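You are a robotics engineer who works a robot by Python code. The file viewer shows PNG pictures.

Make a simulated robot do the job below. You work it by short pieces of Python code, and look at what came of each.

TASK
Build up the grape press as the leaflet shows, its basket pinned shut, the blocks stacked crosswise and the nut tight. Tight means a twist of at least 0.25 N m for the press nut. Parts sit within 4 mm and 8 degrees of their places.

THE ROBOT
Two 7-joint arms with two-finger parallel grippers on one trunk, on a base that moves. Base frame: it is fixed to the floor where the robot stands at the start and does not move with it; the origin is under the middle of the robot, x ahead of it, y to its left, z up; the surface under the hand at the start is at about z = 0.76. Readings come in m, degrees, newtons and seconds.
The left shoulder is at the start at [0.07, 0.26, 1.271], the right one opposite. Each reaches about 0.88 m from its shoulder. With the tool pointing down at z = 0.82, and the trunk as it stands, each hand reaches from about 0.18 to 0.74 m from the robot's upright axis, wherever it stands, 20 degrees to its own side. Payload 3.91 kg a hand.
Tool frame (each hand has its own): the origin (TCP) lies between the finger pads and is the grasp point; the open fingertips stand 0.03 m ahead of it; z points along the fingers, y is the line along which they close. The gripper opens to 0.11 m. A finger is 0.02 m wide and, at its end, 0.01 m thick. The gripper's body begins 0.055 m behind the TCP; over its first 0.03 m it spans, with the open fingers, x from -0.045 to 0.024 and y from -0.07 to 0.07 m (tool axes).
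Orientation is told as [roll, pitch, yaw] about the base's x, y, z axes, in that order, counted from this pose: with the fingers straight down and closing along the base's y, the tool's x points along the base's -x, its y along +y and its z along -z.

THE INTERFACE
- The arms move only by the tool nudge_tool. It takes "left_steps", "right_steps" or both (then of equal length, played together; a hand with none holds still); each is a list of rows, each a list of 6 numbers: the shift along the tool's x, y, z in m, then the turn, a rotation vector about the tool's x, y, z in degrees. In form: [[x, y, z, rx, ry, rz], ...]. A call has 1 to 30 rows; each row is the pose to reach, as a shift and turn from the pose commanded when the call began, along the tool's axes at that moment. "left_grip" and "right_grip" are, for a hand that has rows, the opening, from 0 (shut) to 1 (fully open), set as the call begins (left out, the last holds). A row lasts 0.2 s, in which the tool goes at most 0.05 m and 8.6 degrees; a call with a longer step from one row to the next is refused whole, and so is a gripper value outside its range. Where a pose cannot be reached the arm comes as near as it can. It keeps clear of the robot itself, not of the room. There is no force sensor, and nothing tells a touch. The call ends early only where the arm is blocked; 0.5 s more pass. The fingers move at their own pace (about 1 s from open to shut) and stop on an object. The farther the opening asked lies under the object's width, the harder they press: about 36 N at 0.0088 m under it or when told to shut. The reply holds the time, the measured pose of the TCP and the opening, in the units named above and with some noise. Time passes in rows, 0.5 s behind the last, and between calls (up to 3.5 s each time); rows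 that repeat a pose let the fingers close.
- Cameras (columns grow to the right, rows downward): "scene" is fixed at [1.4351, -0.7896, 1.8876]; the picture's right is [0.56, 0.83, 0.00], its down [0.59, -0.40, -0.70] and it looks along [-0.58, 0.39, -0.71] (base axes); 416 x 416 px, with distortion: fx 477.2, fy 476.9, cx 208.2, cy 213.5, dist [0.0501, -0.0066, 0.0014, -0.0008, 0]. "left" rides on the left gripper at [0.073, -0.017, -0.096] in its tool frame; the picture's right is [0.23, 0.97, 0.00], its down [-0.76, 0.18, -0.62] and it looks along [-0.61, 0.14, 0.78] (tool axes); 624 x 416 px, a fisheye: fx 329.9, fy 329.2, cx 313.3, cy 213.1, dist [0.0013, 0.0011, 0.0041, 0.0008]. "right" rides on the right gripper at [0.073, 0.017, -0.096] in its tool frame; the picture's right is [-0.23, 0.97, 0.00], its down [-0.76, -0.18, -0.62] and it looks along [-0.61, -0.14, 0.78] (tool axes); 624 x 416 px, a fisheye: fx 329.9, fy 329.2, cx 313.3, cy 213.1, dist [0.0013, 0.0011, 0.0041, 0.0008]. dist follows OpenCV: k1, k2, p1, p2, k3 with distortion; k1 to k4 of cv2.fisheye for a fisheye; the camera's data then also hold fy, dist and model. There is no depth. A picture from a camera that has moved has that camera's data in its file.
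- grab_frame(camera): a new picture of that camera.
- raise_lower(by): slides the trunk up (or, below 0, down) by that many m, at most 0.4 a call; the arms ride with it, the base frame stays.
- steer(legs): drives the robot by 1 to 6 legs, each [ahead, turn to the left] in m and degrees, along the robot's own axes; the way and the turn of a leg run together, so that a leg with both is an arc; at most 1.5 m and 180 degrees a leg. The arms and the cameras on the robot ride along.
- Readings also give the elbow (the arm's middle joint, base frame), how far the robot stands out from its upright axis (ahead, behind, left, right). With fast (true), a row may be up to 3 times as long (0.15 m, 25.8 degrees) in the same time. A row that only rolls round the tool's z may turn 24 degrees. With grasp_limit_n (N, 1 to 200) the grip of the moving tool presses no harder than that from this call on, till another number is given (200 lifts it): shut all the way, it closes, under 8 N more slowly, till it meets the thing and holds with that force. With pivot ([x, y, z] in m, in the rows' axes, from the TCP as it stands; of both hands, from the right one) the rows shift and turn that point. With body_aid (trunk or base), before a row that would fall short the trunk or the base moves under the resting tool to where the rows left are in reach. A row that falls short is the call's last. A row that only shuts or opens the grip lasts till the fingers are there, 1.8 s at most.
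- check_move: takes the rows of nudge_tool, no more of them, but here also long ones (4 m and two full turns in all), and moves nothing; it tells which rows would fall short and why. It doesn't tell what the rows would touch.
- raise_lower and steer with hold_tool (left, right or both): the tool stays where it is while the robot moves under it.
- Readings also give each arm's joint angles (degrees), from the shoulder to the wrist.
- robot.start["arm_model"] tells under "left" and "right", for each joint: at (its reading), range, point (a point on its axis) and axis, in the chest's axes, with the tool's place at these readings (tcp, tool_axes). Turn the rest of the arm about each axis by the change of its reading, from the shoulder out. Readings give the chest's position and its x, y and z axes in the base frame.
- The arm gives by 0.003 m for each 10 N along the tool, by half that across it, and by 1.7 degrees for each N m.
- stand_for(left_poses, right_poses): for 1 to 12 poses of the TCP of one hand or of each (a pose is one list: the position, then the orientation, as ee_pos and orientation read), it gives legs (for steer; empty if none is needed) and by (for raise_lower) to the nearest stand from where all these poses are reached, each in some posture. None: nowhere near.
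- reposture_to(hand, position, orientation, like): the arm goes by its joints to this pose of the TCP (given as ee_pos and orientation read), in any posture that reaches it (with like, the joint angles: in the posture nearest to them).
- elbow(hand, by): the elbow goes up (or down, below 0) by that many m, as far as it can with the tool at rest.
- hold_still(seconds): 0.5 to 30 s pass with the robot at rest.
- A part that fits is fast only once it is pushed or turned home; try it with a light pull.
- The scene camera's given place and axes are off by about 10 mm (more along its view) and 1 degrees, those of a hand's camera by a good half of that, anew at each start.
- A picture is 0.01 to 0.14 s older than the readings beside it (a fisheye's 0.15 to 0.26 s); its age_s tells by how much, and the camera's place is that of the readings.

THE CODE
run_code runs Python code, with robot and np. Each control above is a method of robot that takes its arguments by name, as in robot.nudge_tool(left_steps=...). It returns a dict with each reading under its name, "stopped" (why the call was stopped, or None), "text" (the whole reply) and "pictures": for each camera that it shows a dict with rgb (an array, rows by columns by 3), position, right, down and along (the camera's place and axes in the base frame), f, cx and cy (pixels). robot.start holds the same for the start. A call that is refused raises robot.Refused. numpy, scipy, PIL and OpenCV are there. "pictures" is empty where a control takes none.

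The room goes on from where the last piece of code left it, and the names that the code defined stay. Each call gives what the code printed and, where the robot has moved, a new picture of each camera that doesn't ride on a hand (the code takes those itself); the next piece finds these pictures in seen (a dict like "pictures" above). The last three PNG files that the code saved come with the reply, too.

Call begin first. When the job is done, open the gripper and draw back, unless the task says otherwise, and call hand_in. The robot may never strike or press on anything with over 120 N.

Request:
begin()

```text
The code runs in /workdir/runs/start0.
t: 0.0
left_ee_pos: [0.3564, 0.1527, 1.136]
left_orientation: [0.0, -0.1, 0.0]
left_gripper_width: 0.1102
left_joint angles: [118.9, 24.7, -94.0, 139.6, -74.6, 23.0, -152.9]
left_elbow: [0.3832, 0.3907, 1.4414]
right_ee_pos: [0.3405, -0.1844, 1.1568]
right_orientation: [0.0, -0.1, 0.0]
right_gripper_width: 0.11
right_joint angles: [127.3, 30.2, -98.8, 143.8, -69.1, 26.9, -153.8]
right_elbow: [0.347, -0.4212, 1.4773]
trunk travel left (down, up): [-0.781, 0.159]
robot x, y, heading: [-0.0013, 0.0008, -0.0]
stands out: [0.463, 0.284, 0.459, 0.495]
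chest position: [-0.0001, 0.001, 1.2703]
chest axes: [[1.0, 0.0, -0.0002], [0.0, 1.0, 0.0], [0.0002, 0.0, 1.0]]
at 0 s; pictures: scene
```

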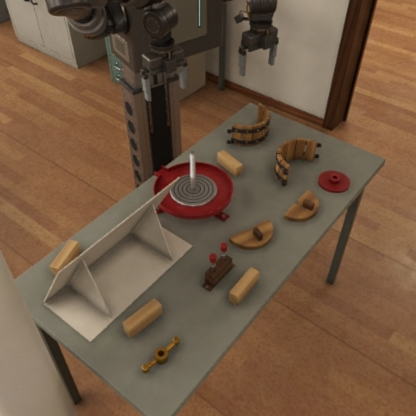

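```python
from PIL import Image
import cv2
print(robot.start.keys())
print(robot.start['arm_model'])
def save(p,name,scale=1):
    im=Image.fromarray(p['rgb'])
    if scale!=1: im=im.resize((int(im.width*scale),int(im.height*scale)),Image.LANCZOS)
    im.save(name)
for c in ['scene','left','right']:
    r=robot.grab_frame(camera=c)
    p=r['pictures'][c]
    print({k:v for k,v in p.items() if k!='rgb'})
    save(p,c+'.png',2.5 if c=='scene' else 2)
print(r.keys())
```

```text
dict_keys(['stopped', 'text', 't', 'left_ee_pos', 'left_orientation', 'left_gripper_width', 'left_joint angles', 'left_elbow', 'right_ee_pos', 'right_orientation', 'right_gripper_width', 'right_joint angles', 'right_elbow', 'trunk travel left (down, up)', 'robot x, y, heading', 'stands out', 'chest position', 'chest axes', 'pictures', 'arm_model'])
{'left': {'at': [118.91, 24.71, -94.05, 139.59, -74.62, 23.03, -152.88], 'range': [[-66.0, 170.0], [-23.0, 147.0], [-147.0, 147.0], [2.0, 144.0], [-84.0, 84.0], [-115.0, 115.0], [-172.0, 172.0]], 'point': [[0.0698, 0.1878, 0.0001], [0.0698, 0.2602, 0.0001], [0.1601, 0.3076, 0.05], [0.3831, 0.3902, 0.1707], [0.328, 0.1671, 0.1262], [0.355, 0.1532, 0.0549], [0.355, 0.1532, -0.0001]], 'axis': [[0.0, -1.0, 0.0], [-0.4836, 0.0, 0.8753], [-0.7952, -0.418, -0.4393], [0.4566, 0.0641, -0.8874], [-0.8193, 0.419, -0.3913], [0.4554, 0.8903, -0.0003], [0.0, 0.0003, 1.0]], 'slides': [False, False, False, False, False, False, False], 'tcp': [0.355, 0.1532, -0.1351], 'tool_axes': [[-1.0, -0.0005, 0.0], [-0.0005, 1.0, -0.0003], [0.0, -0.0003, -1.0]]}, 'right': {'at': [127.29, 30.2, -98.75, 143.81, -69.11, 26.9, -153.8], 'range': [[-66.0, 170.0], [-23.0, 147.0], [-147.0, 147.0], [2.0, 144.0], [-84.0, 84.0], [-115.0, 115.0], [-172.0, 172.0]], 'point': [[0.0698, -0.1878, 0.0001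], [0.0698, -0.2601, 0.0001], [0.1478, -0.3172, 0.0595], [0.3451, -0.424, 0.2039], [0.3079, -0.2006, 0.1446], [0.3395, -0.1849, 0.0755], [0.3396, -0.1848, 0.0205]], 'axis': [[0.0, -1.0, 0.0], [0.606, 0.0, -0.7955], [0.6875, -0.5031, 0.5237], [-0.5381, 0.1315, 0.8326], [0.7995, 0.3924, 0.4547], [-0.4412, 0.8974, 0.0014], [0.0017, 0.0024, -1.0]], 'slides': [False, False, False, False, False, False, False], 'tcp': [0.3398, -0.1845, -0.1145], 'tool_axes': [[-1.0, 0.0003, -0.0017], [0.0003, 1.0, 0.0024], [0.0017, 0.0024, -1.0]]}}
{'position': array([ 1.4351, -0.7896,  1.8876]), 'right': array([0.5642, 0.8257, 0.    ]), 'down': array([ 0.5898, -0.403 , -0.6998]), 'along': array([-0.5778,  0.3948, -0.7143]), 'f': 477.2, 'cx': 208.2, 'cy': 213.5, 'fy': 476.9, 'dist': array([ 0.0501, -0.0066,  0.0014, -0.0008,  0.    ]), 'model': 'radial', 'age_s': 0.058}
{'position': array([0.2824, 0.1348, 1.2316]), 'right': array([-2.260e-01,  9.741e-01, -2.000e-04]), 'down': array([0.7618, 0.1769, 0.6232]), 'along': array([ 0.6072,  0.1407, -0.782 ]), 'f': 329.9, 'cx': 313.3, 'cy': 213.1, 'fy': 329.2, 'dist': array([0.0013, 0.0011, 0.0041, 0.0008]), 'model': 'fisheye', 'age_s': 0.216}
{'position': array([ 0.2672, -0.1695,  1.252 ]), 'right': array([0.2267, 0.974 , 0.0034]), 'down': array([ 0.7609, -0.1794,  0.6235]), 'along': array([ 0.6079, -0.1387, -0.7818]), 'f': 329.9, 'cx': 313.3, 'cy': 213.1, 'fy': 329.2, 'dist': array([0.0013, 0.0011, 0.0041, 0.0008]), 'model': 'fisheye', 'age_s': 0.194}
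dict_keys(['stopped', 'text', 'taken', 'pictures'])
at 0 s; pictures: scene.png, left.png, right.png
```

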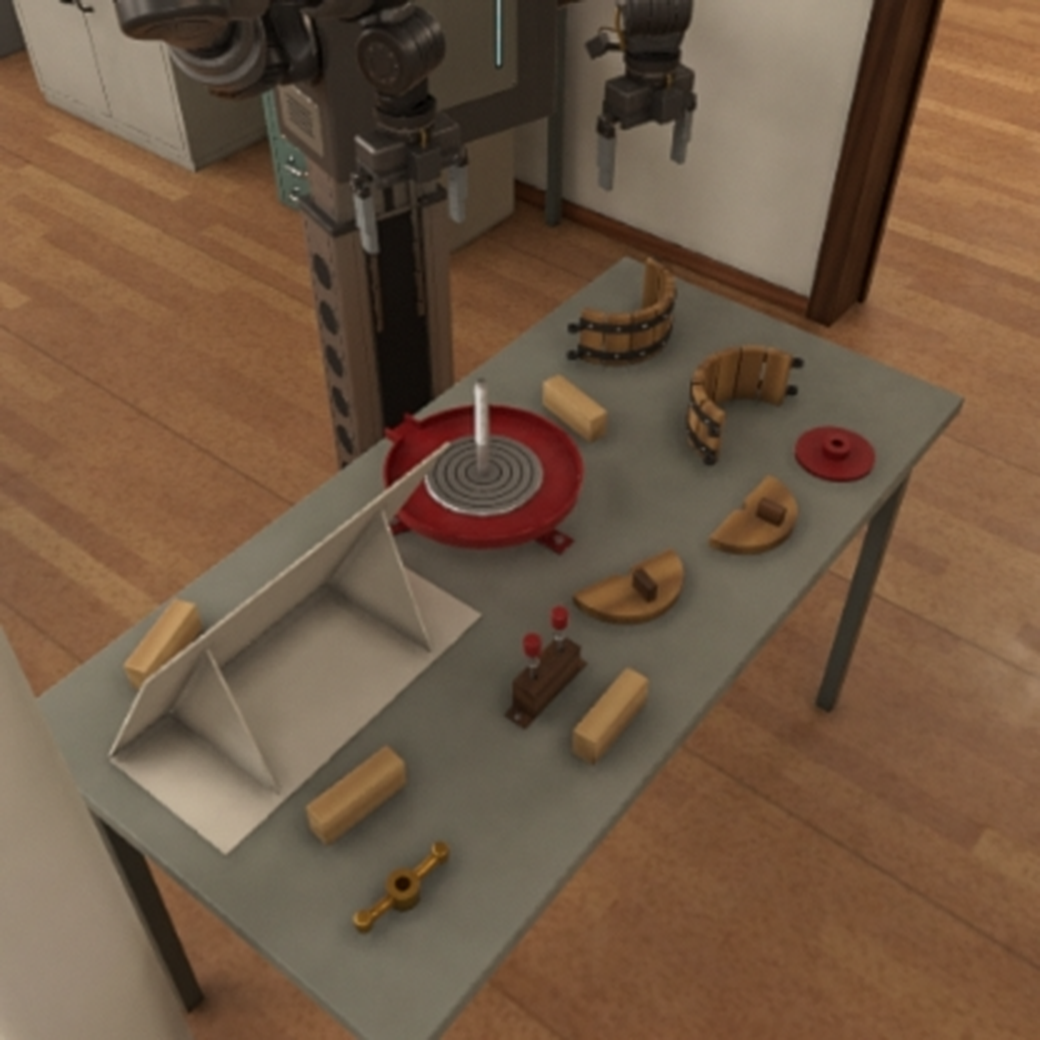

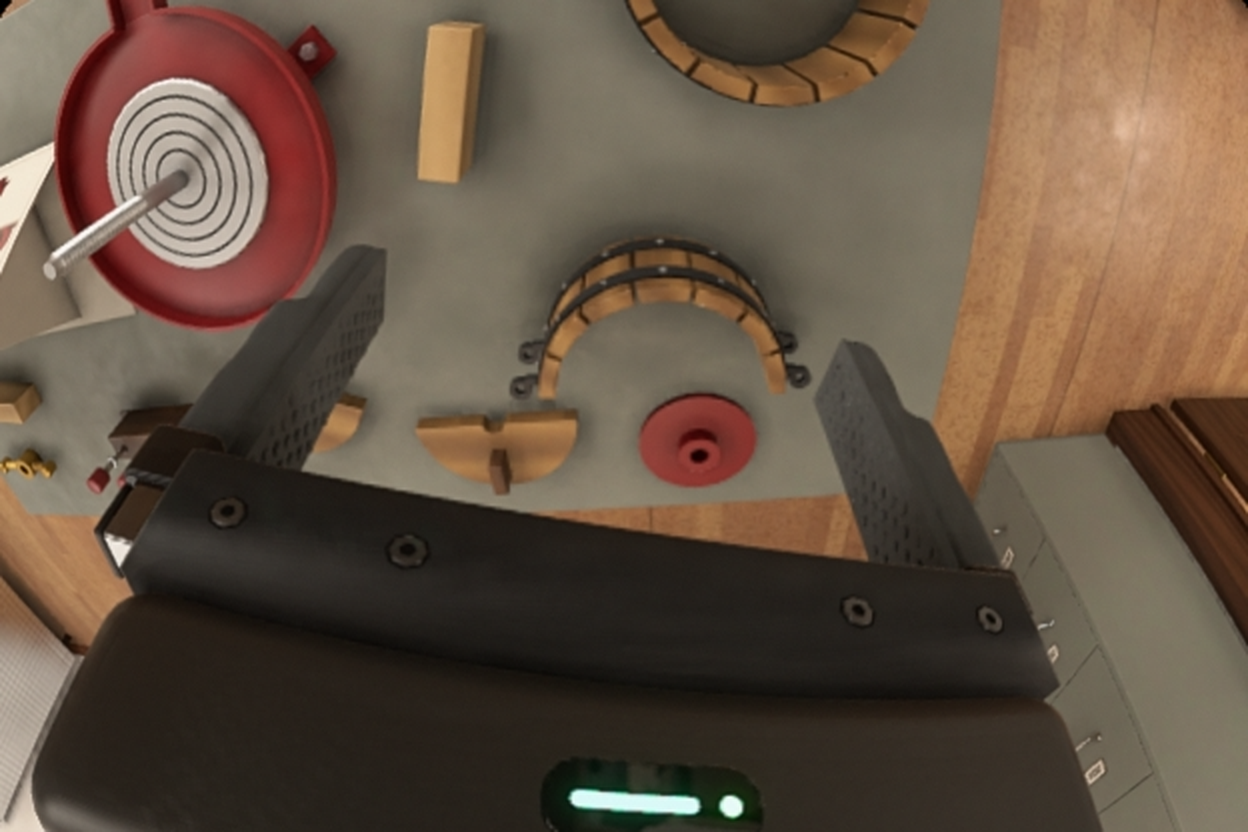

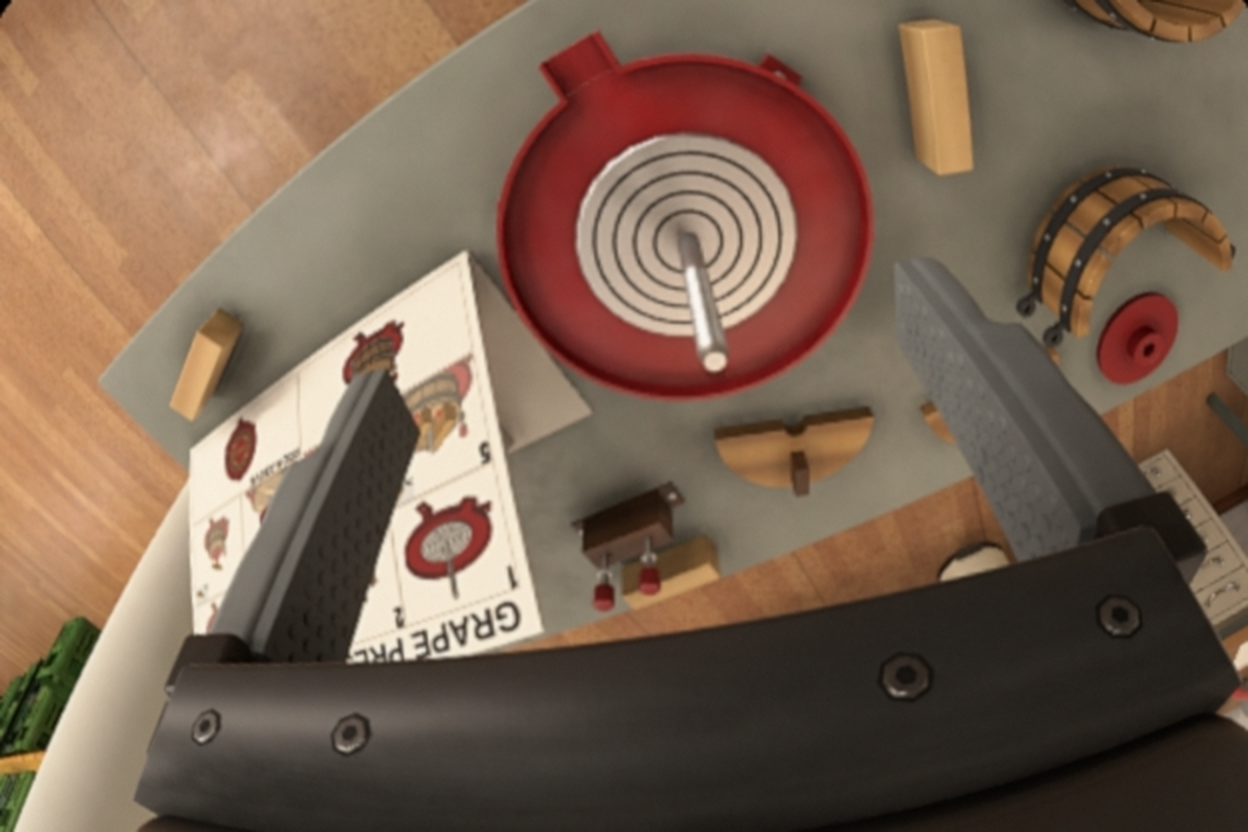

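```python
from scipy.spatial.transform import Rotation as Rot, Slerp
import time
np.set_printoptions(precision=4,suppress=True,linewidth=160)
R0=np.diag([-1.,1,-1])
def RPY(o): return Rot.from_euler('xyz',o,degrees=True).as_matrix()@R0
def toRPY(R): return Rot.from_matrix(R@R0.T).as_euler('xyz',degrees=True)
def Kof(p): return np.array([[p['f'],0,p['cx']],[0,p['fy'],p['cy']],[0,0,1.]])
def camR(p):
    R=np.stack([p['right'],p['down'],p['along']],1)
    u,s,vt=np.linalg.svd(R); return u@vt
def rays(p,uv):
    uv=np.asarray(uv,float).reshape(-1,1,2)
    if p['model']=='fisheye':
        xd=(uv[:,0,0]-p['cx'])/p['f']; yd=(uv[:,0,1]-p['cy'])/p['fy']
        td=np.hypot(xd,yd)+1e-12; th=td.copy(); k=p['dist']
        for i in range(10):
            th=td/(1+k[0]*th**2+k[1]*th**4+k[2]*th**6+k[3]*th**8)
        d=np.stack([np.sin(th)*xd/td,np.sin(th)*yd/td,np.cos(th)],1)
    else:
        n=cv2.undistortPoints(uv,Kof(p),np.array(p['dist'])).reshape(-1,2)
        d=np.c_[n,np.ones(len(n))]; d/=np.linalg.norm(d,axis=1)[:,None]
    return d@camR(p).T
def proj(p,X):
    X=np.asarray(X,float).reshape(-1,3)
    c=(X-p['position'])@camR(p)
    if p['model']=='fisheye':
        r=np.hypot(c[:,0],c[:,1])+1e-12; th=np.arctan2(r,c[:,2]); k=p['dist']
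        td=th*(1+k[0]*th**2+k[1]*th**4+k[2]*th**6+k[3]*th**8)
        return np.stack([p['f']*td*c[:,0]/r+p['cx'],p['fy']*td*c[:,1]/r+p['cy']],1)
    return cv2.projectPoints(c,np.zeros(3),np.zeros(3),Kof(p),np.array(p['dist']))[0].reshape(-1,2)
def onz(p,uv,z):
    d=rays(p,uv); t=(z-p['position'][2])/d[:,2]
    return p['position']+d*t[:,None]
def tri(obs):
    A=np.zeros((3,3));b=np.zeros(3);L=[]
    for p,uv in obs:
        d=rays(p,uv)[0]; M=np.eye(3)-np.outer(d,d); A+=M; b+=M@p['position']; L.append((M,p['position']))
    X=np.linalg.solve(A,b)
    return X,[round(float(np.linalg.norm(M@(X-o))),4) for M,o in L]
def grab(c): return robot.grab_frame(camera=c)['pictures'][c]
S0=grab('scene');L0=grab('left');Rr0=grab('right')
def s(uv,k): return (np.array(uv,float)+.5)/k-.5
print('spindle top',tri([(L0,s((50,270),2)),(Rr0,s((714,361),2)),(S0,s((481,381),2.5))]))
print('spindle bot',tri([(L0,s((184,177),2)),(Rr0,s((687,236),2)),(S0,s((483,473),2.5))]))
for n,uv in dict(tc1=(626,257),tc2=(962,401),tc3=(36,700),lf1=(112,757),lf2=(226,853),lf3=(481,614),nut=(402,890),b1=(357,800),b2=(610,722),b3=(163,650),b4=(574,412),pins=(547,690),hp1=(635,595),hp2=(760,522),plate=(835,455),bas1=(620,345),bas2=(720,400)).items():
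    print(n,onz(S0,s(uv,2.5),0.76))
print('leaf top L',tri([(Rr0,s((542,634),2)),(S0,s((447,444),2.5))]))
print(onz(Rr0,s([(467,253),(592,412),(191,450),(100,382)],2),0.76))
```

```text
spindle top (array([ 0.4509, -0.1682,  0.9685]), [0.0056, 0.0044, 0.0075])
spindle bot (array([ 0.4483, -0.168 ,  0.8127]), [0.0059, 0.0017, 0.0074])
tc1 [[0.0753 0.3565 0.76  ]]
tc2 [[0.6618 0.527  0.76  ]]
tc3 [[ 0.4276 -0.7797  0.76  ]]
lf1 [[ 0.5522 -0.7368  0.76  ]]
lf2 [[ 0.7332 -0.6827  0.76  ]]
lf3 [[ 0.609  -0.2856  0.76  ]]
nut [[ 0.8735 -0.553   0.76  ]]
b1 [[ 0.755  -0.5402  0.76  ]]
b2 [[ 0.8285 -0.252   0.76  ]]
b3 [[ 0.4404 -0.6316  0.76  ]]
b4 [[0.3584 0.0401 0.76  ]]
pins [[ 0.7508 -0.2854  0.76  ]]
hp1 [[ 0.692  -0.1083  0.76  ]]
hp2 [[0.6834 0.11   0.76  ]]
plate [[0.6429 0.2881 0.76  ]]
bas1 [[0.2671 0.1958 0.76  ]]
bas2 [[0.4584 0.2354 0.76  ]]
leaf top L (array([ 0.583 , -0.2998,  1.0294]), [0.0046, 0.0046])
[[ 0.4428 -0.3428  0.76  ]
 [ 0.625  -0.2848  0.76  ]
 [ 0.5678 -0.7551  0.76  ]
 [ 0.4483 -0.8268  0.76  ]]
at 0 s; pictures: none, as the robot has not moved
```

```python
last=dict(robot.start)
cmd={'left':[np.array([0.3556,0.153,1.1356]),RPY([0,0,0])],'right':[np.array([0.3402,-0.1844,1.1563]),RPY([0,0,0])]}
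def meas(h,r=None):
    r=r or last
    return np.array(r[h+'_ee_pos'],float),RPY(r[h+'_orientation'])
def sync(h):
    cmd[h]=list(meas(h))
def rep(h):
    p,R=meas(h)
    print(h,'pos',p,'rpy',last[h+'_orientation'],'w',last[h+'_gripper_width'],'| err mm',np.round((p-cmd[h][0])*1000,1),'deg',np.round(Rot.from_matrix(R@cmd[h][1].T).as_rotvec(degrees=True),1),'| q',last[h+'_joint angles'],'stop:',last['stopped'])
def path(p0,Ra,p1,Rb,v,w):
    rv=Rot.from_matrix(Ra.T@Rb).as_rotvec()
    n=max(1,int(np.ceil(max(np.linalg.norm(p1-p0)/v,np.degrees(np.linalg.norm(rv))/w)-1e-9)))
    return [(p0+(p1-p0)*(i/n),Ra@Rot.from_rotvec(rv*i/n).as_matrix()) for i in range(1,n+1)]
def rows_of(h,poses):
    p0,Ra=cmd[h]
    return [[float(x) for x in np.r_[Ra.T@(p-p0),Rot.from_matrix(Ra.T@R).as_rotvec(degrees=True)]] for p,R in poses]
def play(h,poses,grip=None,quiet=False,**kw):
    global last
    for i in range(0,len(poses),30):
        ch=poses[i:i+30]
        a={h+'_steps':rows_of(h,ch)}
        if grip is not None and i==0: a[h+'_grip']=float(grip)
        last=robot.nudge_tool(**a,**kw)
        if last['stopped']:
            print('STOPPED',last['text']); cmd[h]=[ch[-1][0].copy(),ch[-1][1].copy()]; rep(h); sync(h); return False
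        cmd[h]=[ch[-1][0].copy(),ch[-1][1].copy()]
    if not quiet: rep(h)
    return True
def asR(h,R):
    if R is None: return cmd[h][1]
    R=np.array(R,float)
    return RPY(R) if R.shape==(3,) else R
def move(h,p=None,R=None,grip=None,v=0.03,w=7,hold=0,quiet=False,**kw):
    p=cmd[h][0] if p is None else np.array(p,float); R=asR(h,R)
    ps=path(cmd[h][0],cmd[h][1],p,R,v,w); ps+= [ps[-1]]*hold
    return play(h,ps,grip,quiet,**kw)
def rel(h,d,**kw): return move(h,cmd[h][0]+np.array(d,float),**kw)
def chk(h,p,R=None):
    R=asR(h,R)
    r=robot.check_move(**{h+'_steps':rows_of(h,[(np.array(p,float),R)])})
    print(r['text']); return r
chk('right',[0.38,-0.55,1.08],[0,-35,25])
```

```text
right hand would fall short: row 1 (row 1: joint 3, 4 at its end (1 is at the shoulder); short by 0.352 m and 41.0 degrees; another posture of the arm reaches the last pose; with body_aid the robot looks for a place from which the rows are in reach)
at 0 s; pictures: scene
```

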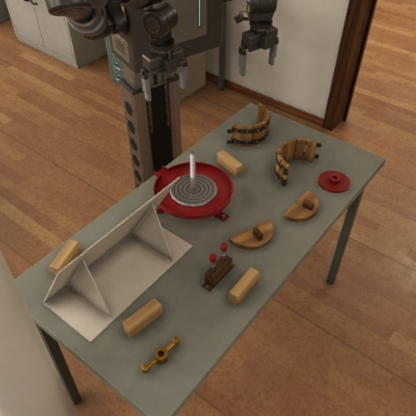

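```python
from scipy.optimize import least_squares
AM=robot.start['arm_model']
def fk(h,q,all_=False):
    m=AM[h]; T=np.eye(4); pts=[]
    for i in range(7):
        a=np.array(m['axis'][i]);a=a/np.linalg.norm(a); c=np.array(m['point'][i])
        pts.append(T[:3,:3]@c+T[:3,3])
        R=Rot.from_rotvec(a*np.radians(q[i]-m['at'][i])).as_matrix()
        Ti=np.eye(4);Ti[:3,:3]=R;Ti[:3,3]=c-R@c; T=T@Ti
    p=T[:3,:3]@np.array(m['tcp'])+T[:3,3]; R=T[:3,:3]@np.array(m['tool_axes']).T
    return (p,R,np.array(pts)) if all_ else (p,R)
def chest(r=None):
    r=r or last
    return np.array(r['chest position']),np.array(r['chest axes']).T
def ik(h,p,R,q0=None,ch=None,wm=0.002):
    cp,cR=ch or chest(); pl=cR.T@(np.array(p)-cp); Rl=cR.T@R
    rg=np.array(AM[h]['range']); q0=np.array(last[h+'_joint angles'] if q0 is None else q0,float)
    q0=np.clip(q0,rg[:,0]+.1,rg[:,1]-.1); mid=rg.mean(1); half=(rg[:,1]-rg[:,0])/2
    def f(q):
        a,B=fk(h,q)
        return np.r_[(a-pl),0.2*Rot.from_matrix(B@Rl.T).as_rotvec(),wm*((q-mid)/half)**3]
    s_=least_squares(f,q0,bounds=(rg[:,0],rg[:,1]),x_scale=50)
    e=f(s_.x); return s_.x,np.linalg.norm(e[:6]),np.min(np.minimum(s_.x-rg[:,0],rg[:,1]-s_.x))
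for p,o in [([0.38,-0.55,1.08],[0,-35,25]),([0.40,-0.55,1.12],[0,-25,25]),([0.42,-0.5,1.12],[0,-20,15]),([0.40,-0.55,1.1],[0,-15,15])]:
    print(p,o,ik('right',p,RPY(o)))
    chk('right',p,o)
```

```text
[0.38, -0.55, 1.08] [0, -35, 25] (array([ 119.1635,   55.7365, -147.    ,  144.    ,  -84.    ,  -57.4394, -172.    ]), np.float64(0.17566152419143852), np.float64(1.4210854715202004e-14))
right hand would fall short: row 1 (row 1: joint 3, 4 at its end (1 is at the shoulder); short by 0.352 m and 41.0 degrees; another posture of the arm reaches the last pose; with body_aid the robot looks for a place from which the rows are in reach)
[0.4, -0.55, 1.12] [0, -25, 25] (array([ 131.2039,   49.253 , -147.    ,  144.    ,  -84.    ,  -35.4786, -172.    ]), np.float64(0.1823016308342043), np.float64(1.4210854715202004e-14))
right hand would fall short: row 1 (row 1: joint 3, 4 at its end (1 is at the shoulder); short by 0.338 m and 33.0 degrees; another posture of the arm reaches the last pose; with body_aid the robot looks for a place from which the rows are in reach)
[0.42, -0.5, 1.12] [0, -20, 15] (array([ 133.1437,   49.111 , -139.5274,  144.    ,  -84.    ,  -23.0059, -172.    ]), np.float64(0.13912335982075516), np.float64(2.842170943040401e-14))
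right hand would fall short: row 1 (row 1: joint 3, 4, 7 at its end (1 is at the shoulder); short by 0.268 m and 21.0 degrees; another posture of the arm reaches the last pose; with body_aid the robot looks for a place from which the rows are in reach)
[0.4, -0.55, 1.1] [0, -15, 15] (array([ 131.9593,   50.3679, -147.    ,  144.    ,  -84.    ,  -27.5075, -172.    ]), np.float64(0.15822066797667342), np.float64(1.4210854715202004e-14))
right hand would fall short: row 1 (row 1: joint 3, 4, 7 at its end (1 is at the shoulder); short by 0.315 m and 19.0 degrees; another posture of the arm reaches the last pose; with body_aid the robot looks for a place from which the rows are in reach)
at 0 s; pictures: scene
```

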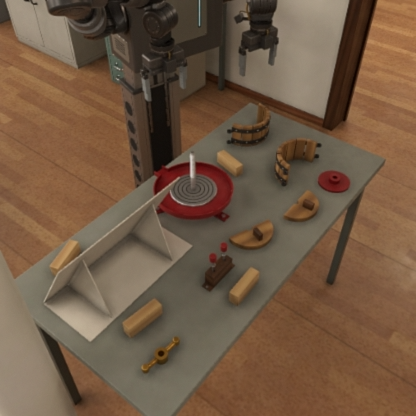

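```python
rng=np.random.default_rng(0)
def iks(h,p,R,n=12,ch=None,show=True):
    rg=np.array(AM[h]['range']); out=[]
    for i in range(n):
        q,e,m=ik(h,p,R,rng.uniform(rg[:,0],rg[:,1]),ch)
        if e<0.002 and not any(np.abs(q-o[0]).max()<15 for o in out): out.append((q,e,m))
    out.sort(key=lambda o:-o[2])
    if show:
        cp,cR=ch or chest()
        for q,e,m in out: print('  q',np.round(q),'margin',round(m),'elbow',np.round(cR@fk(h,q,True)[2][3]+cp,2))
    return out
for p,o in [([0.38,-0.55,1.08],[0,-35,25]),([0.38,-0.55,1.08],[0,0,180]),([0.45,-0.17,0.9],[0,0,0]),([0.45,-0.17,0.9],[0,0,180]),([0.45,-0.17,0.9],[0,0,90]),([0.45,-0.17,0.9],[0,0,-90])]:
    print(p,o); iks('right',p,RPY(o))
```

```text
[0.38, -0.55, 1.08] [0, -35, 25]
  q [ 45. 109. -56. 120. -40.  11.  86.] margin 24 elbow [ 0.01 -0.62  1.35]
  q [-47.  74.  68. 118. -78.   6.  81.] margin 6 elbow [ 0.02 -0.63  1.21]
[0.38, -0.55, 1.08] [0, 0, 180]
  q [122.   7. 111. 113.  54.  20. -31.] margin 30 elbow [ 0.39 -0.34  1.46]
  q [-19. 123.  -3. 113. -55.  20. -56.] margin 24 elbow [ 0.17 -0.58  1.46]
[0.45, -0.17, 0.9] [0, 0, 0]
[0.45, -0.17, 0.9] [0, 0, 180]
  q [  93.   22. -119.  112.  -63.   -7.   -3.] margin 21 elbow [ 0.43 -0.38  1.28]
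[0.45, -0.17, 0.9] [0, 0, 90]
  q [  93.   22. -119.  112.  -63.   -7.   87.] margin 21 elbow [ 0.43 -0.38  1.28]
[0.45, -0.17, 0.9] [0, 0, -90]
  q [  94.   22. -119.  112.  -62.   -7.  -93.] margin 22 elbow [ 0.43 -0.38  1.28]
at 0 s; pictures: none, as the robot has not moved
```

```python
def chkp(h,wps):
    r=robot.check_move(**{h+'_steps':rows_of(h,[(np.array(p,float),asR(h,R)) for p,R in wps])})
    print(r['text']); return r
def look_R(zdir,xhint):
    z=np.array(zdir,float);z/=np.linalg.norm(z); x=np.array(xhint,float); x-=z*(x@z); x/=np.linalg.norm(x)
    return np.stack([x,np.cross(z,x),z],1)
Rv=look_R([0.93,0.25,-0.3],[0,0,1])
print(toRPY(Rv))
iks('right',[0.42,-0.58,1.06],Rv)
chkp('right',[([0.36,-0.25,1.16],[0,0,-80]),([0.38,-0.4,1.16],[0,0,-160]),([0.42,-0.58,1.14],Rv),([0.42,-0.58,1.06],Rv)])
```

```text
[   0.       72.6971 -164.9536]
  q [ -30.   49.   54.  111.  -50.    6. -120.] margin 33 elbow [-0.03 -0.56  1.06]
  q [ 17. 106. -77. 112.  42.   7. -96.] margin 32 elbow [ 0.05 -0.63  1.34]
  q [152.  67. 126. 110.  67.   2. -90.] margin 17 elbow [ 0.14 -0.62  1.37]
right hand would fall short: row 3 (row 3: joint 1, 5 at its end (1 is at the shoulder); short by 0.114 m and 62.0 degrees; another posture of the arm reaches the last pose; with body_aid the robot looks for a place from which the rows are in reach)
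at 0 s; pictures: scene
```

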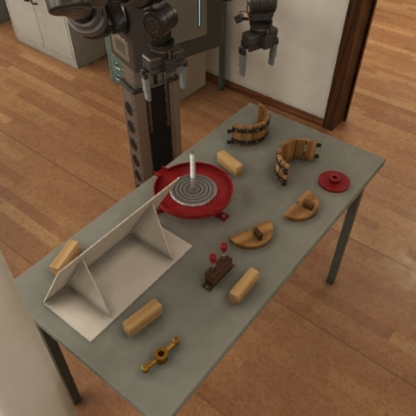

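```python
def repost(h,p,R,like=None):
    global last
    R=asR(h,R)
    kw={} if like is None else {'like':[float(x) for x in like]}
    last=robot.reposture_to(hand=h,position=[float(x) for x in p],orientation=[float(x) for x in toRPY(R)],**kw)
    cmd[h]=[np.array(p,float),R]; rep(h)
    if last['stopped']: print(last['text']); sync(h)
move('right',[0.36,-0.25,1.18],[0,0,-80])
move('right',[0.36,-0.33,1.2],[0,0,-160])
o=iks('right',[0.42,-0.55,1.2],Rv)
```

```text
right pos [ 0.3591 -0.2493  1.18  ] rpy [0.0, 0.3, -80.0] w 0.11 | err mm [-0.9  0.7  0. ] deg [0.3 0.1 0. ] | q [136.3, 40.9, -109.0, 140.4, -70.5, 31.2, -90.7] stop: None
right pos [ 0.3607 -0.3316  1.2002] rpy [-0.3, 0.3, -160.1] w 0.11 | err mm [ 0.7 -1.6  0.2] deg [ 0.4 -0.2 -0.1] | q [146.6, 51.3, -119.7, 137.0, -76.8, 34.6, -29.1] stop: None
  q [-32.  61.  70. 123. -59.   3. -95.] margin 21 elbow [-0.01 -0.6   1.13]
  q [ 65. 116. -78. 124.  -3.   6. -89.] margin 20 elbow [-0.06 -0.61  1.33]
at 6 s; pictures: scene
```

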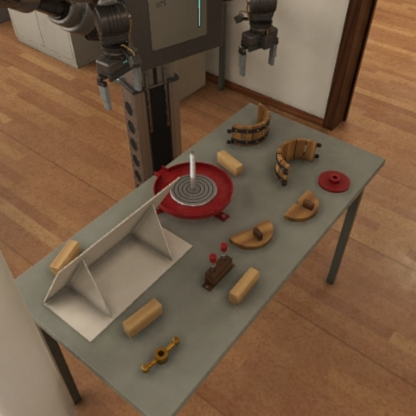

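```python
repost('right',[0.42,-0.55,1.2],Rv,[65,116,-78,124,-3,6,-89])
p=grab('right'); save(p,'right.png',2)
```

```text
right pos [ 0.4194 -0.5513  1.1989] rpy [0.2, 72.5, -164.8] w 0.11 | err mm [-0.6 -1.3 -1.1] deg [-0.1  0.2 -0. ] | q [63.5, 116.6, -77.3, 124.5, -1.5, 6.1, -88.6] stop: None
at 9 s; pictures: scene, right.png
```

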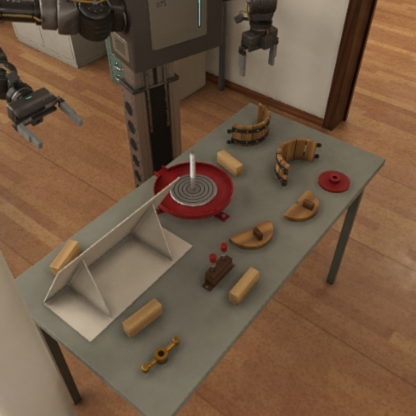

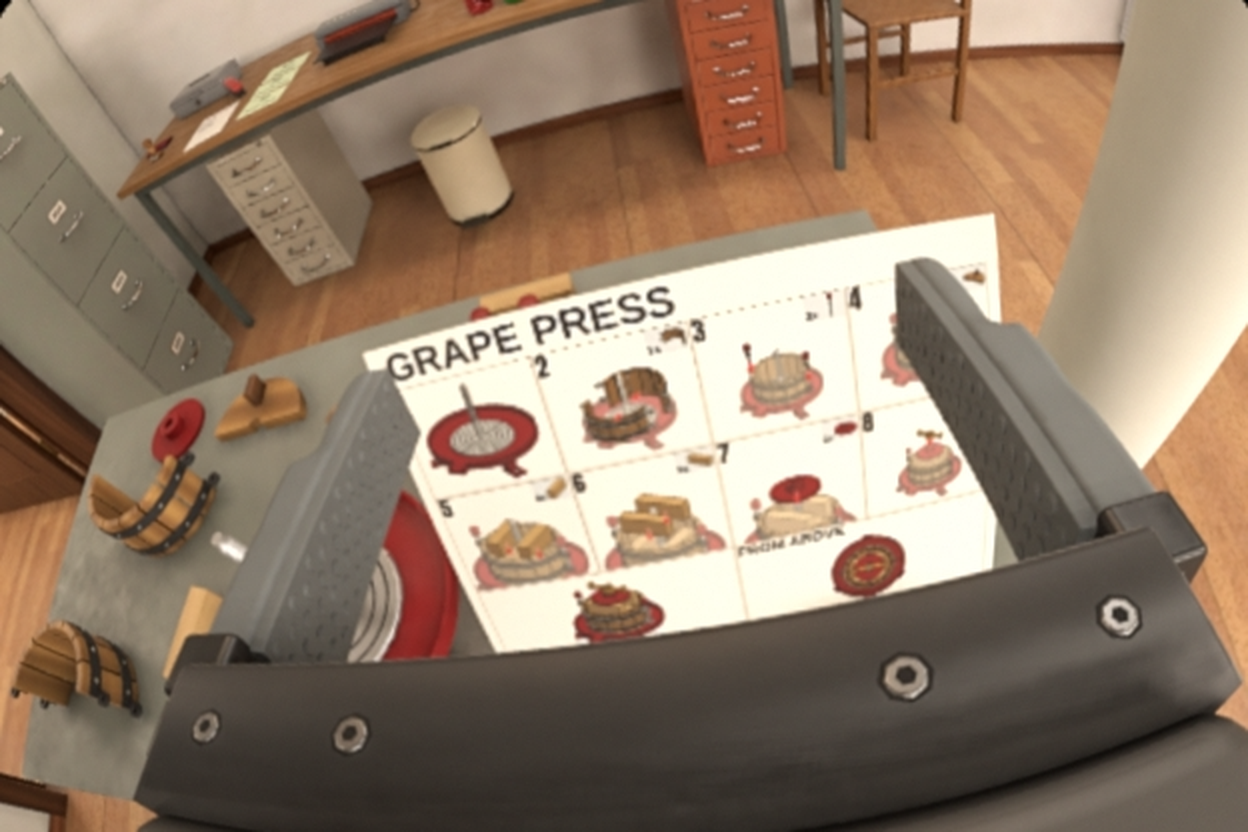

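```python
P1=p
TL=tri([(P1,s((364,352),2)),(Rr0,s((542,634),2)),(S0,s((447,444),2.5))]);print(TL)
BL=onz(Rr0,s((467,253),2),0.762)[0]; BR=onz(Rr0,s((191,450),2),0.762)[0]; TL=TL[0]
ex=(BR-BL);W=np.linalg.norm(ex);ex/=W; ey=TL-BL; ey-=ex*(ey@ex); H=np.linalg.norm(ey); ey/=H; nrm=np.cross(ex,ey)
print(W,H,nrm)
def leaf(p,u0=-.01,u1=.45,v0=-.01,v1=.32,res=0.0004):
    u,v=np.meshgrid(np.arange(u0,u1,res),np.arange(v1,v0,-res))
    X=BL+u[...,None]*ex+v[...,None]*ey
    uv=proj(p,X.reshape(-1,3)).reshape(u.shape+(2,)).astype(np.float32)
    return cv2.remap(p['rgb'],uv[...,0],uv[...,1],cv2.INTER_CUBIC)
Rv2=look_R([0.9,0.27,-0.35],[0,0,1])
def leafpose(u,v,d):
    # camera at distance d in front of leaflet point
    c=BL+u*ex+v*ey+nrm*d
    t=c-Rv2@np.array([0.073,0.017,-0.096])
    tip=t+Rv2[:,2]*0.03
    print('tcp',t,'tip clearance',(tip-BL)@nrm)
    return t
t=leafpose(0.11,0.25,0.19); t2=leafpose(0.33,0.25,0.19)
chkp('right',[(t+np.array([-0.02,0,0.1]),Rv2),(t,Rv2),(t2,Rv2)])
```

```text
(array([ 0.58  , -0.2989,  1.0278]), [0.0032, 0.006, 0.0041])
0.42903452799691066 0.3025445803694959 [-0.8407 -0.2549  0.4778]
tcp [ 0.4854 -0.4263  0.9705] tip clearance 0.05491535901678726
tcp [ 0.5493 -0.6369  0.9705] tip clearance 0.05491535901678724
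every row is in reach
at 9 s; pictures: scene
```

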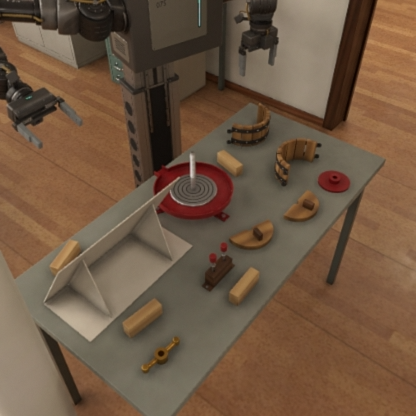

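```python
t=leafpose(0.11,0.22,0.20); t2=leafpose(0.32,0.22,0.20)
move('right',t+np.array([-0.02,0,0.12]),Rv2); move('right',t,Rv2)
Pa=grab('right'); save(Pa,'a.png',2)
move('right',t2,Rv2)
Pb=grab('right'); save(Pb,'b.png',2)
```

```text
tcp [ 0.4633 -0.433   0.9489] tip clearance 0.06491535901678727
tcp [ 0.5243 -0.634   0.9489] tip clearance 0.06491535901678729
right pos [ 0.4447 -0.4325  1.0666] rpy [-0.1, 69.5, -163.3] w 0.11 | err mm [ 1.4  0.5 -2.3] deg [0.  0.1 0.1] | q [58.0, 97.9, -96.7, 134.1, 17.3, -18.9, -107.5] stop: None
right pos [ 0.4629 -0.4348  0.9495] rpy [0.2, 69.5, -163.1] w 0.11 | err mm [-0.4 -1.8  0.6] deg [-0.1  0.   0. ] | q [46.9, 82.8, -105.4, 118.4, 37.3, -13.9, -115.8] stop: None
right pos [ 0.5249 -0.6361  0.9495] rpy [-0.3, 69.4, -163.4] w 0.11 | err mm [ 0.6 -2.1  0.6] deg [0.1 0.2 0.2] | q [54.0, 81.9, -104.2, 77.1, 30.0, 19.2, -91.6] stop: None
at 14 s; pictures: scene, a.png, b.png
```

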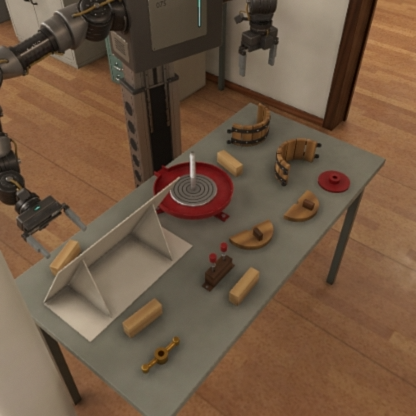

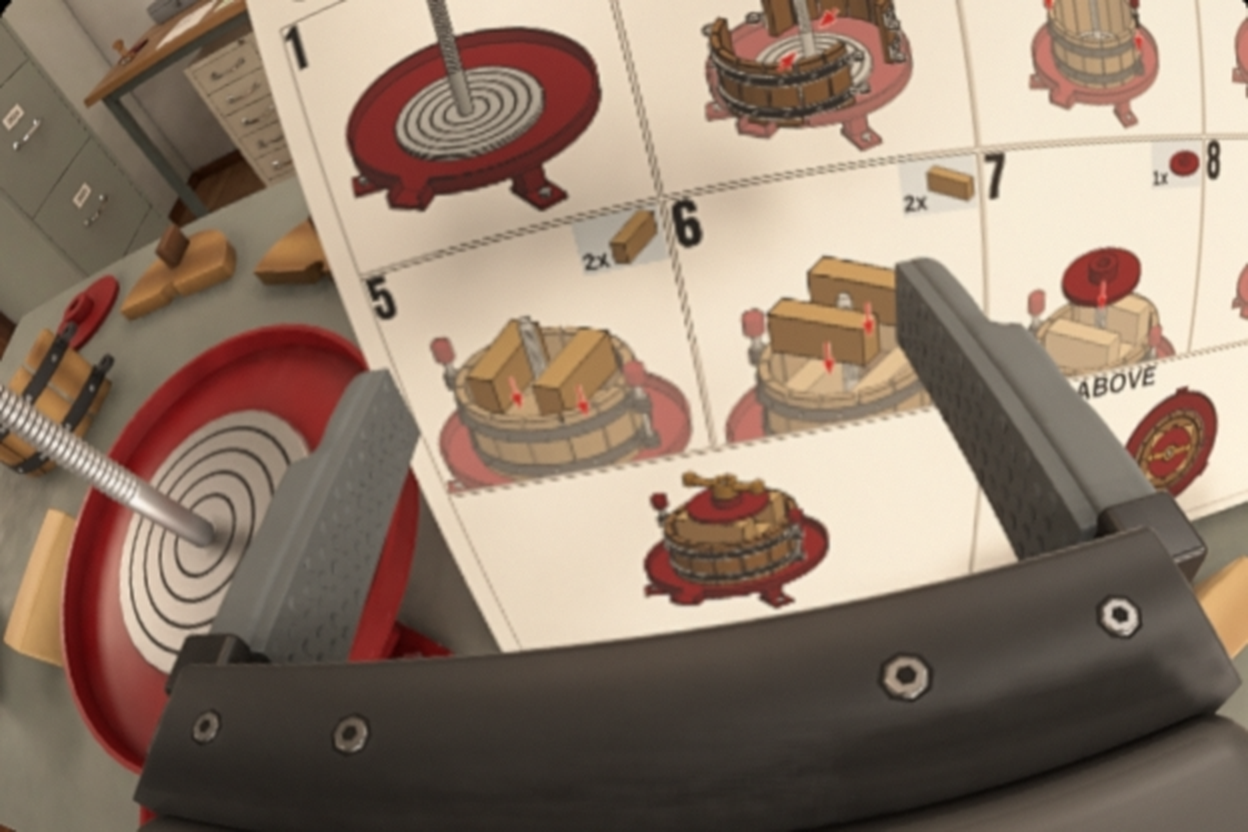

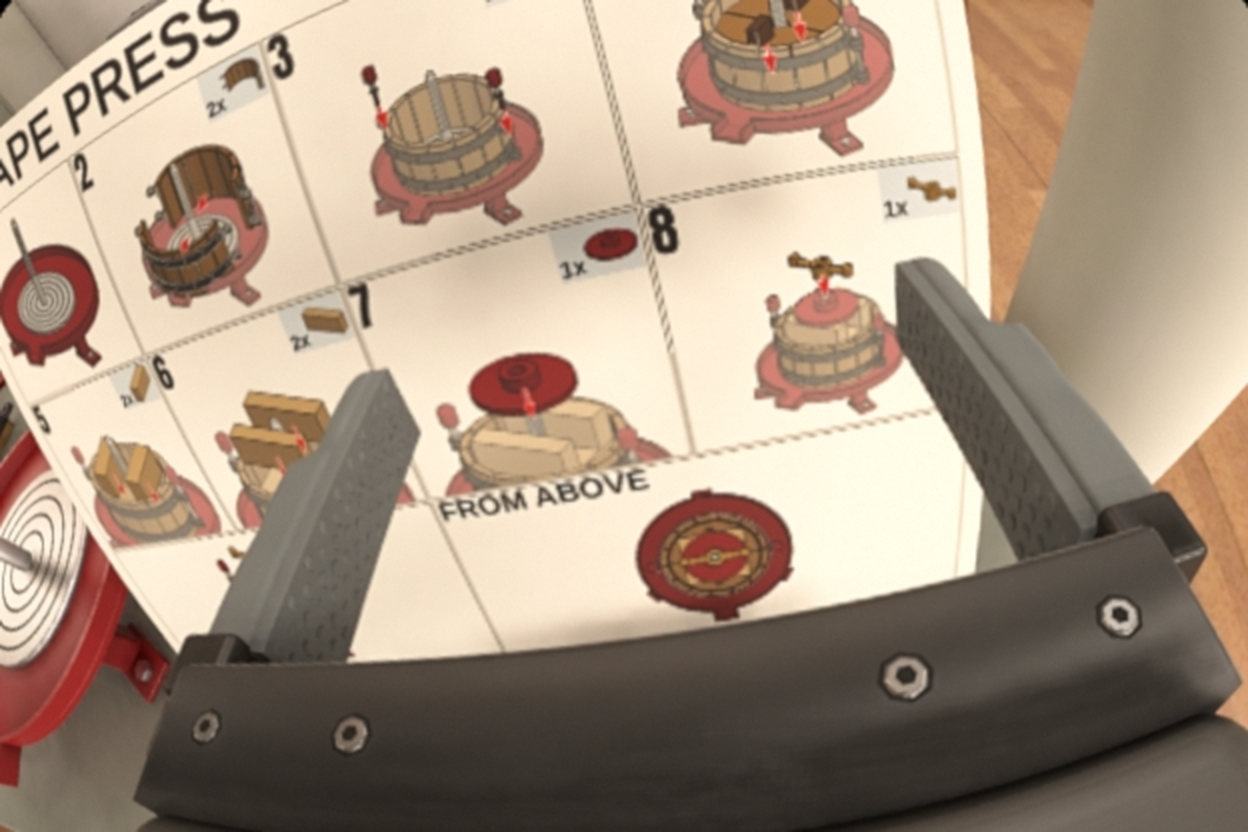

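```python
move('right',leafpose(0.32,0.28,0.185),Rv2,quiet=True); Pc=grab('right')
move('right',leafpose(0.15,0.28,0.185),Rv2,quiet=True); Pd=grab('right')
move('right',leafpose(0.12,0.14,0.185),Rv2,quiet=True); Pe=grab('right')
move('right',leafpose(0.30,0.14,0.185),Rv2); Pf=grab('right')
Image.fromarray(np.hstack([leaf(Pd,0,0.215,0.17,0.28,0.00025),leaf(Pc,0.215,0.43,0.17,0.28,0.00025)])).save('a.png')
Image.fromarray(np.hstack([leaf(Pa,0,0.215,0.08,0.19,0.00025),leaf(Pb,0.215,0.43,0.08,0.19,0.00025)])).save('b.png')
Image.fromarray(np.hstack([leaf(Pe,0.05,0.17,0.0,0.1,0.00015),leaf(Pf,0.26,0.38,0.0,0.1,0.00015)])).save('c.png')
```

```text
tcp [ 0.5643 -0.6219  0.9944] tip clearance 0.04991535901678736
tcp [ 0.515  -0.4592  0.9944] tip clearance 0.04991535901678729
tcp [ 0.4423 -0.4499  0.8715] tip clearance 0.04991535901678721
tcp [ 0.4945 -0.6221  0.8715] tip clearance 0.049915359016787265
right pos [ 0.4938 -0.6245  0.8715] rpy [-0.2, 69.4, -163.4] w 0.11 | err mm [-0.7 -2.4  0. ] deg [0.  0.2 0.1] | q [42.4, 74.1, -108.7, 68.1, 46.4, 17.0, -87.3] stop: None
at 20 s; pictures: scene, a.png, b.png, c.png
```

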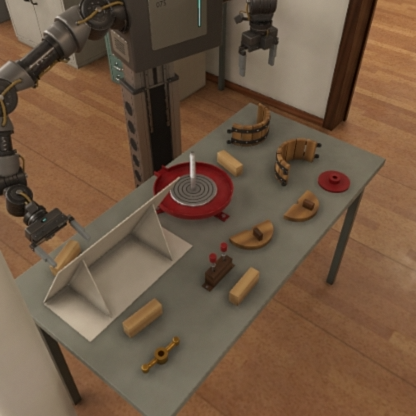

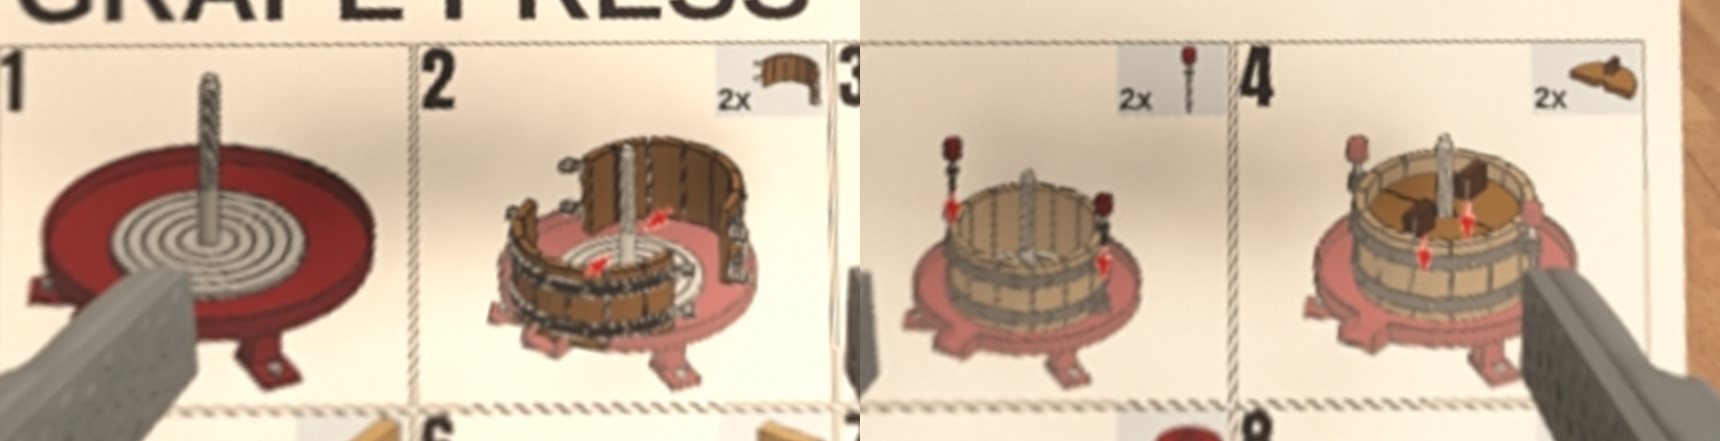

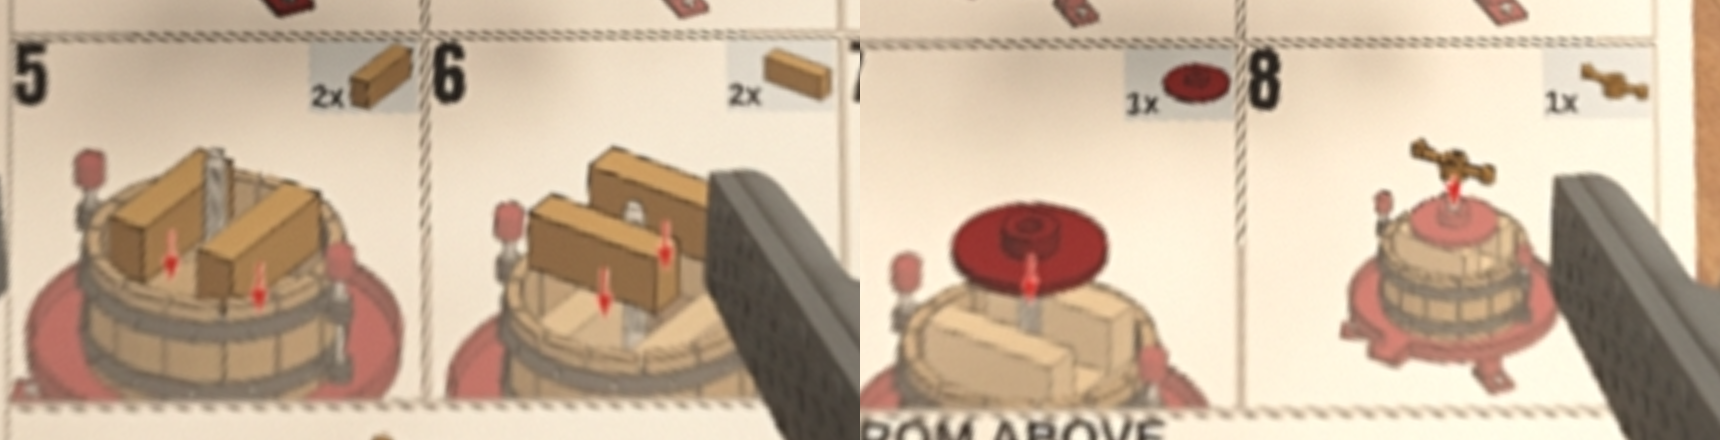

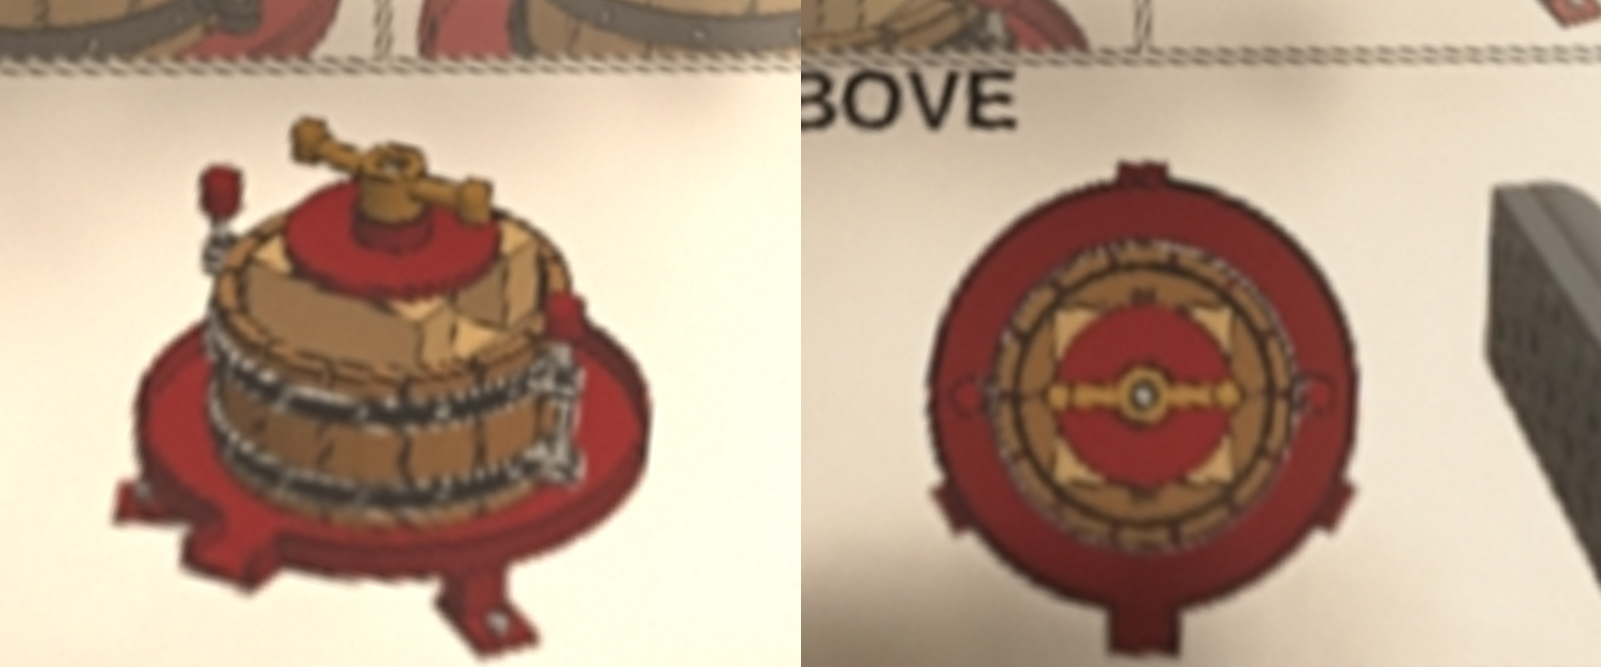

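```python
LP={}
for n,(u,v) in {'7':(0.26,0.215),'6':(0.155,0.215),'5':(0.075,0.215),'2':(0.155,0.30),'3':(0.26,0.30),'4':(0.33,0.30)}.items():
    move('right',leafpose(u,v,0.175),Rv2,quiet=True,hold=1); LP[n]=[grab('right') for i in range(2)]
move('right',cmd['right'][0]+np.array([-0.08,0.08,0.17]))
def lf(n,*a): return np.mean([leaf(p,*a).astype(float) for p in LP[n]],0).astype(np.uint8)
Image.fromarray(np.hstack([lf('5',0,0.105,0.085,0.18,0.00013),lf('6',0.105,0.21,0.085,0.18,0.00013)])).save('a.png')
Image.fromarray(np.hstack([lf('7',0.21,0.315,0.085,0.18,0.00013),lf('4',0.315,0.42,0.177,0.272,0.00013)])).save('b.png')
Image.fromarray(np.hstack([lf('2',0.105,0.21,0.177,0.272,0.00013),lf('3',0.21,0.315,0.177,0.272,0.00013)])).save('c.png')
```

```text
tcp [ 0.5256 -0.5709  0.9326] tip clearance 0.039915359016787354
tcp [ 0.4951 -0.4704  0.9326] tip clearance 0.03991535901678734
tcp [ 0.4719 -0.3939  0.9326] tip clearance 0.039915359016787284
tcp [ 0.534  -0.4586  1.0072] tip clearance 0.039915359016787215
tcp [ 0.5644 -0.5591  1.0072] tip clearance 0.039915359016787326
tcp [ 0.5848 -0.6261  1.0072] tip clearance 0.03991535901678719
right pos [ 0.5048 -0.5443  1.1775] rpy [0.0, 69.4, -163.3] w 0.11 | err mm [0.  1.8 0.3] deg [-0.   0.2  0. ] | q [80.3, 100.8, -81.7, 114.5, -18.7, 3.0, -89.9] stop: None
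at 30 s; pictures: scene, a.png, b.png, c.png
```

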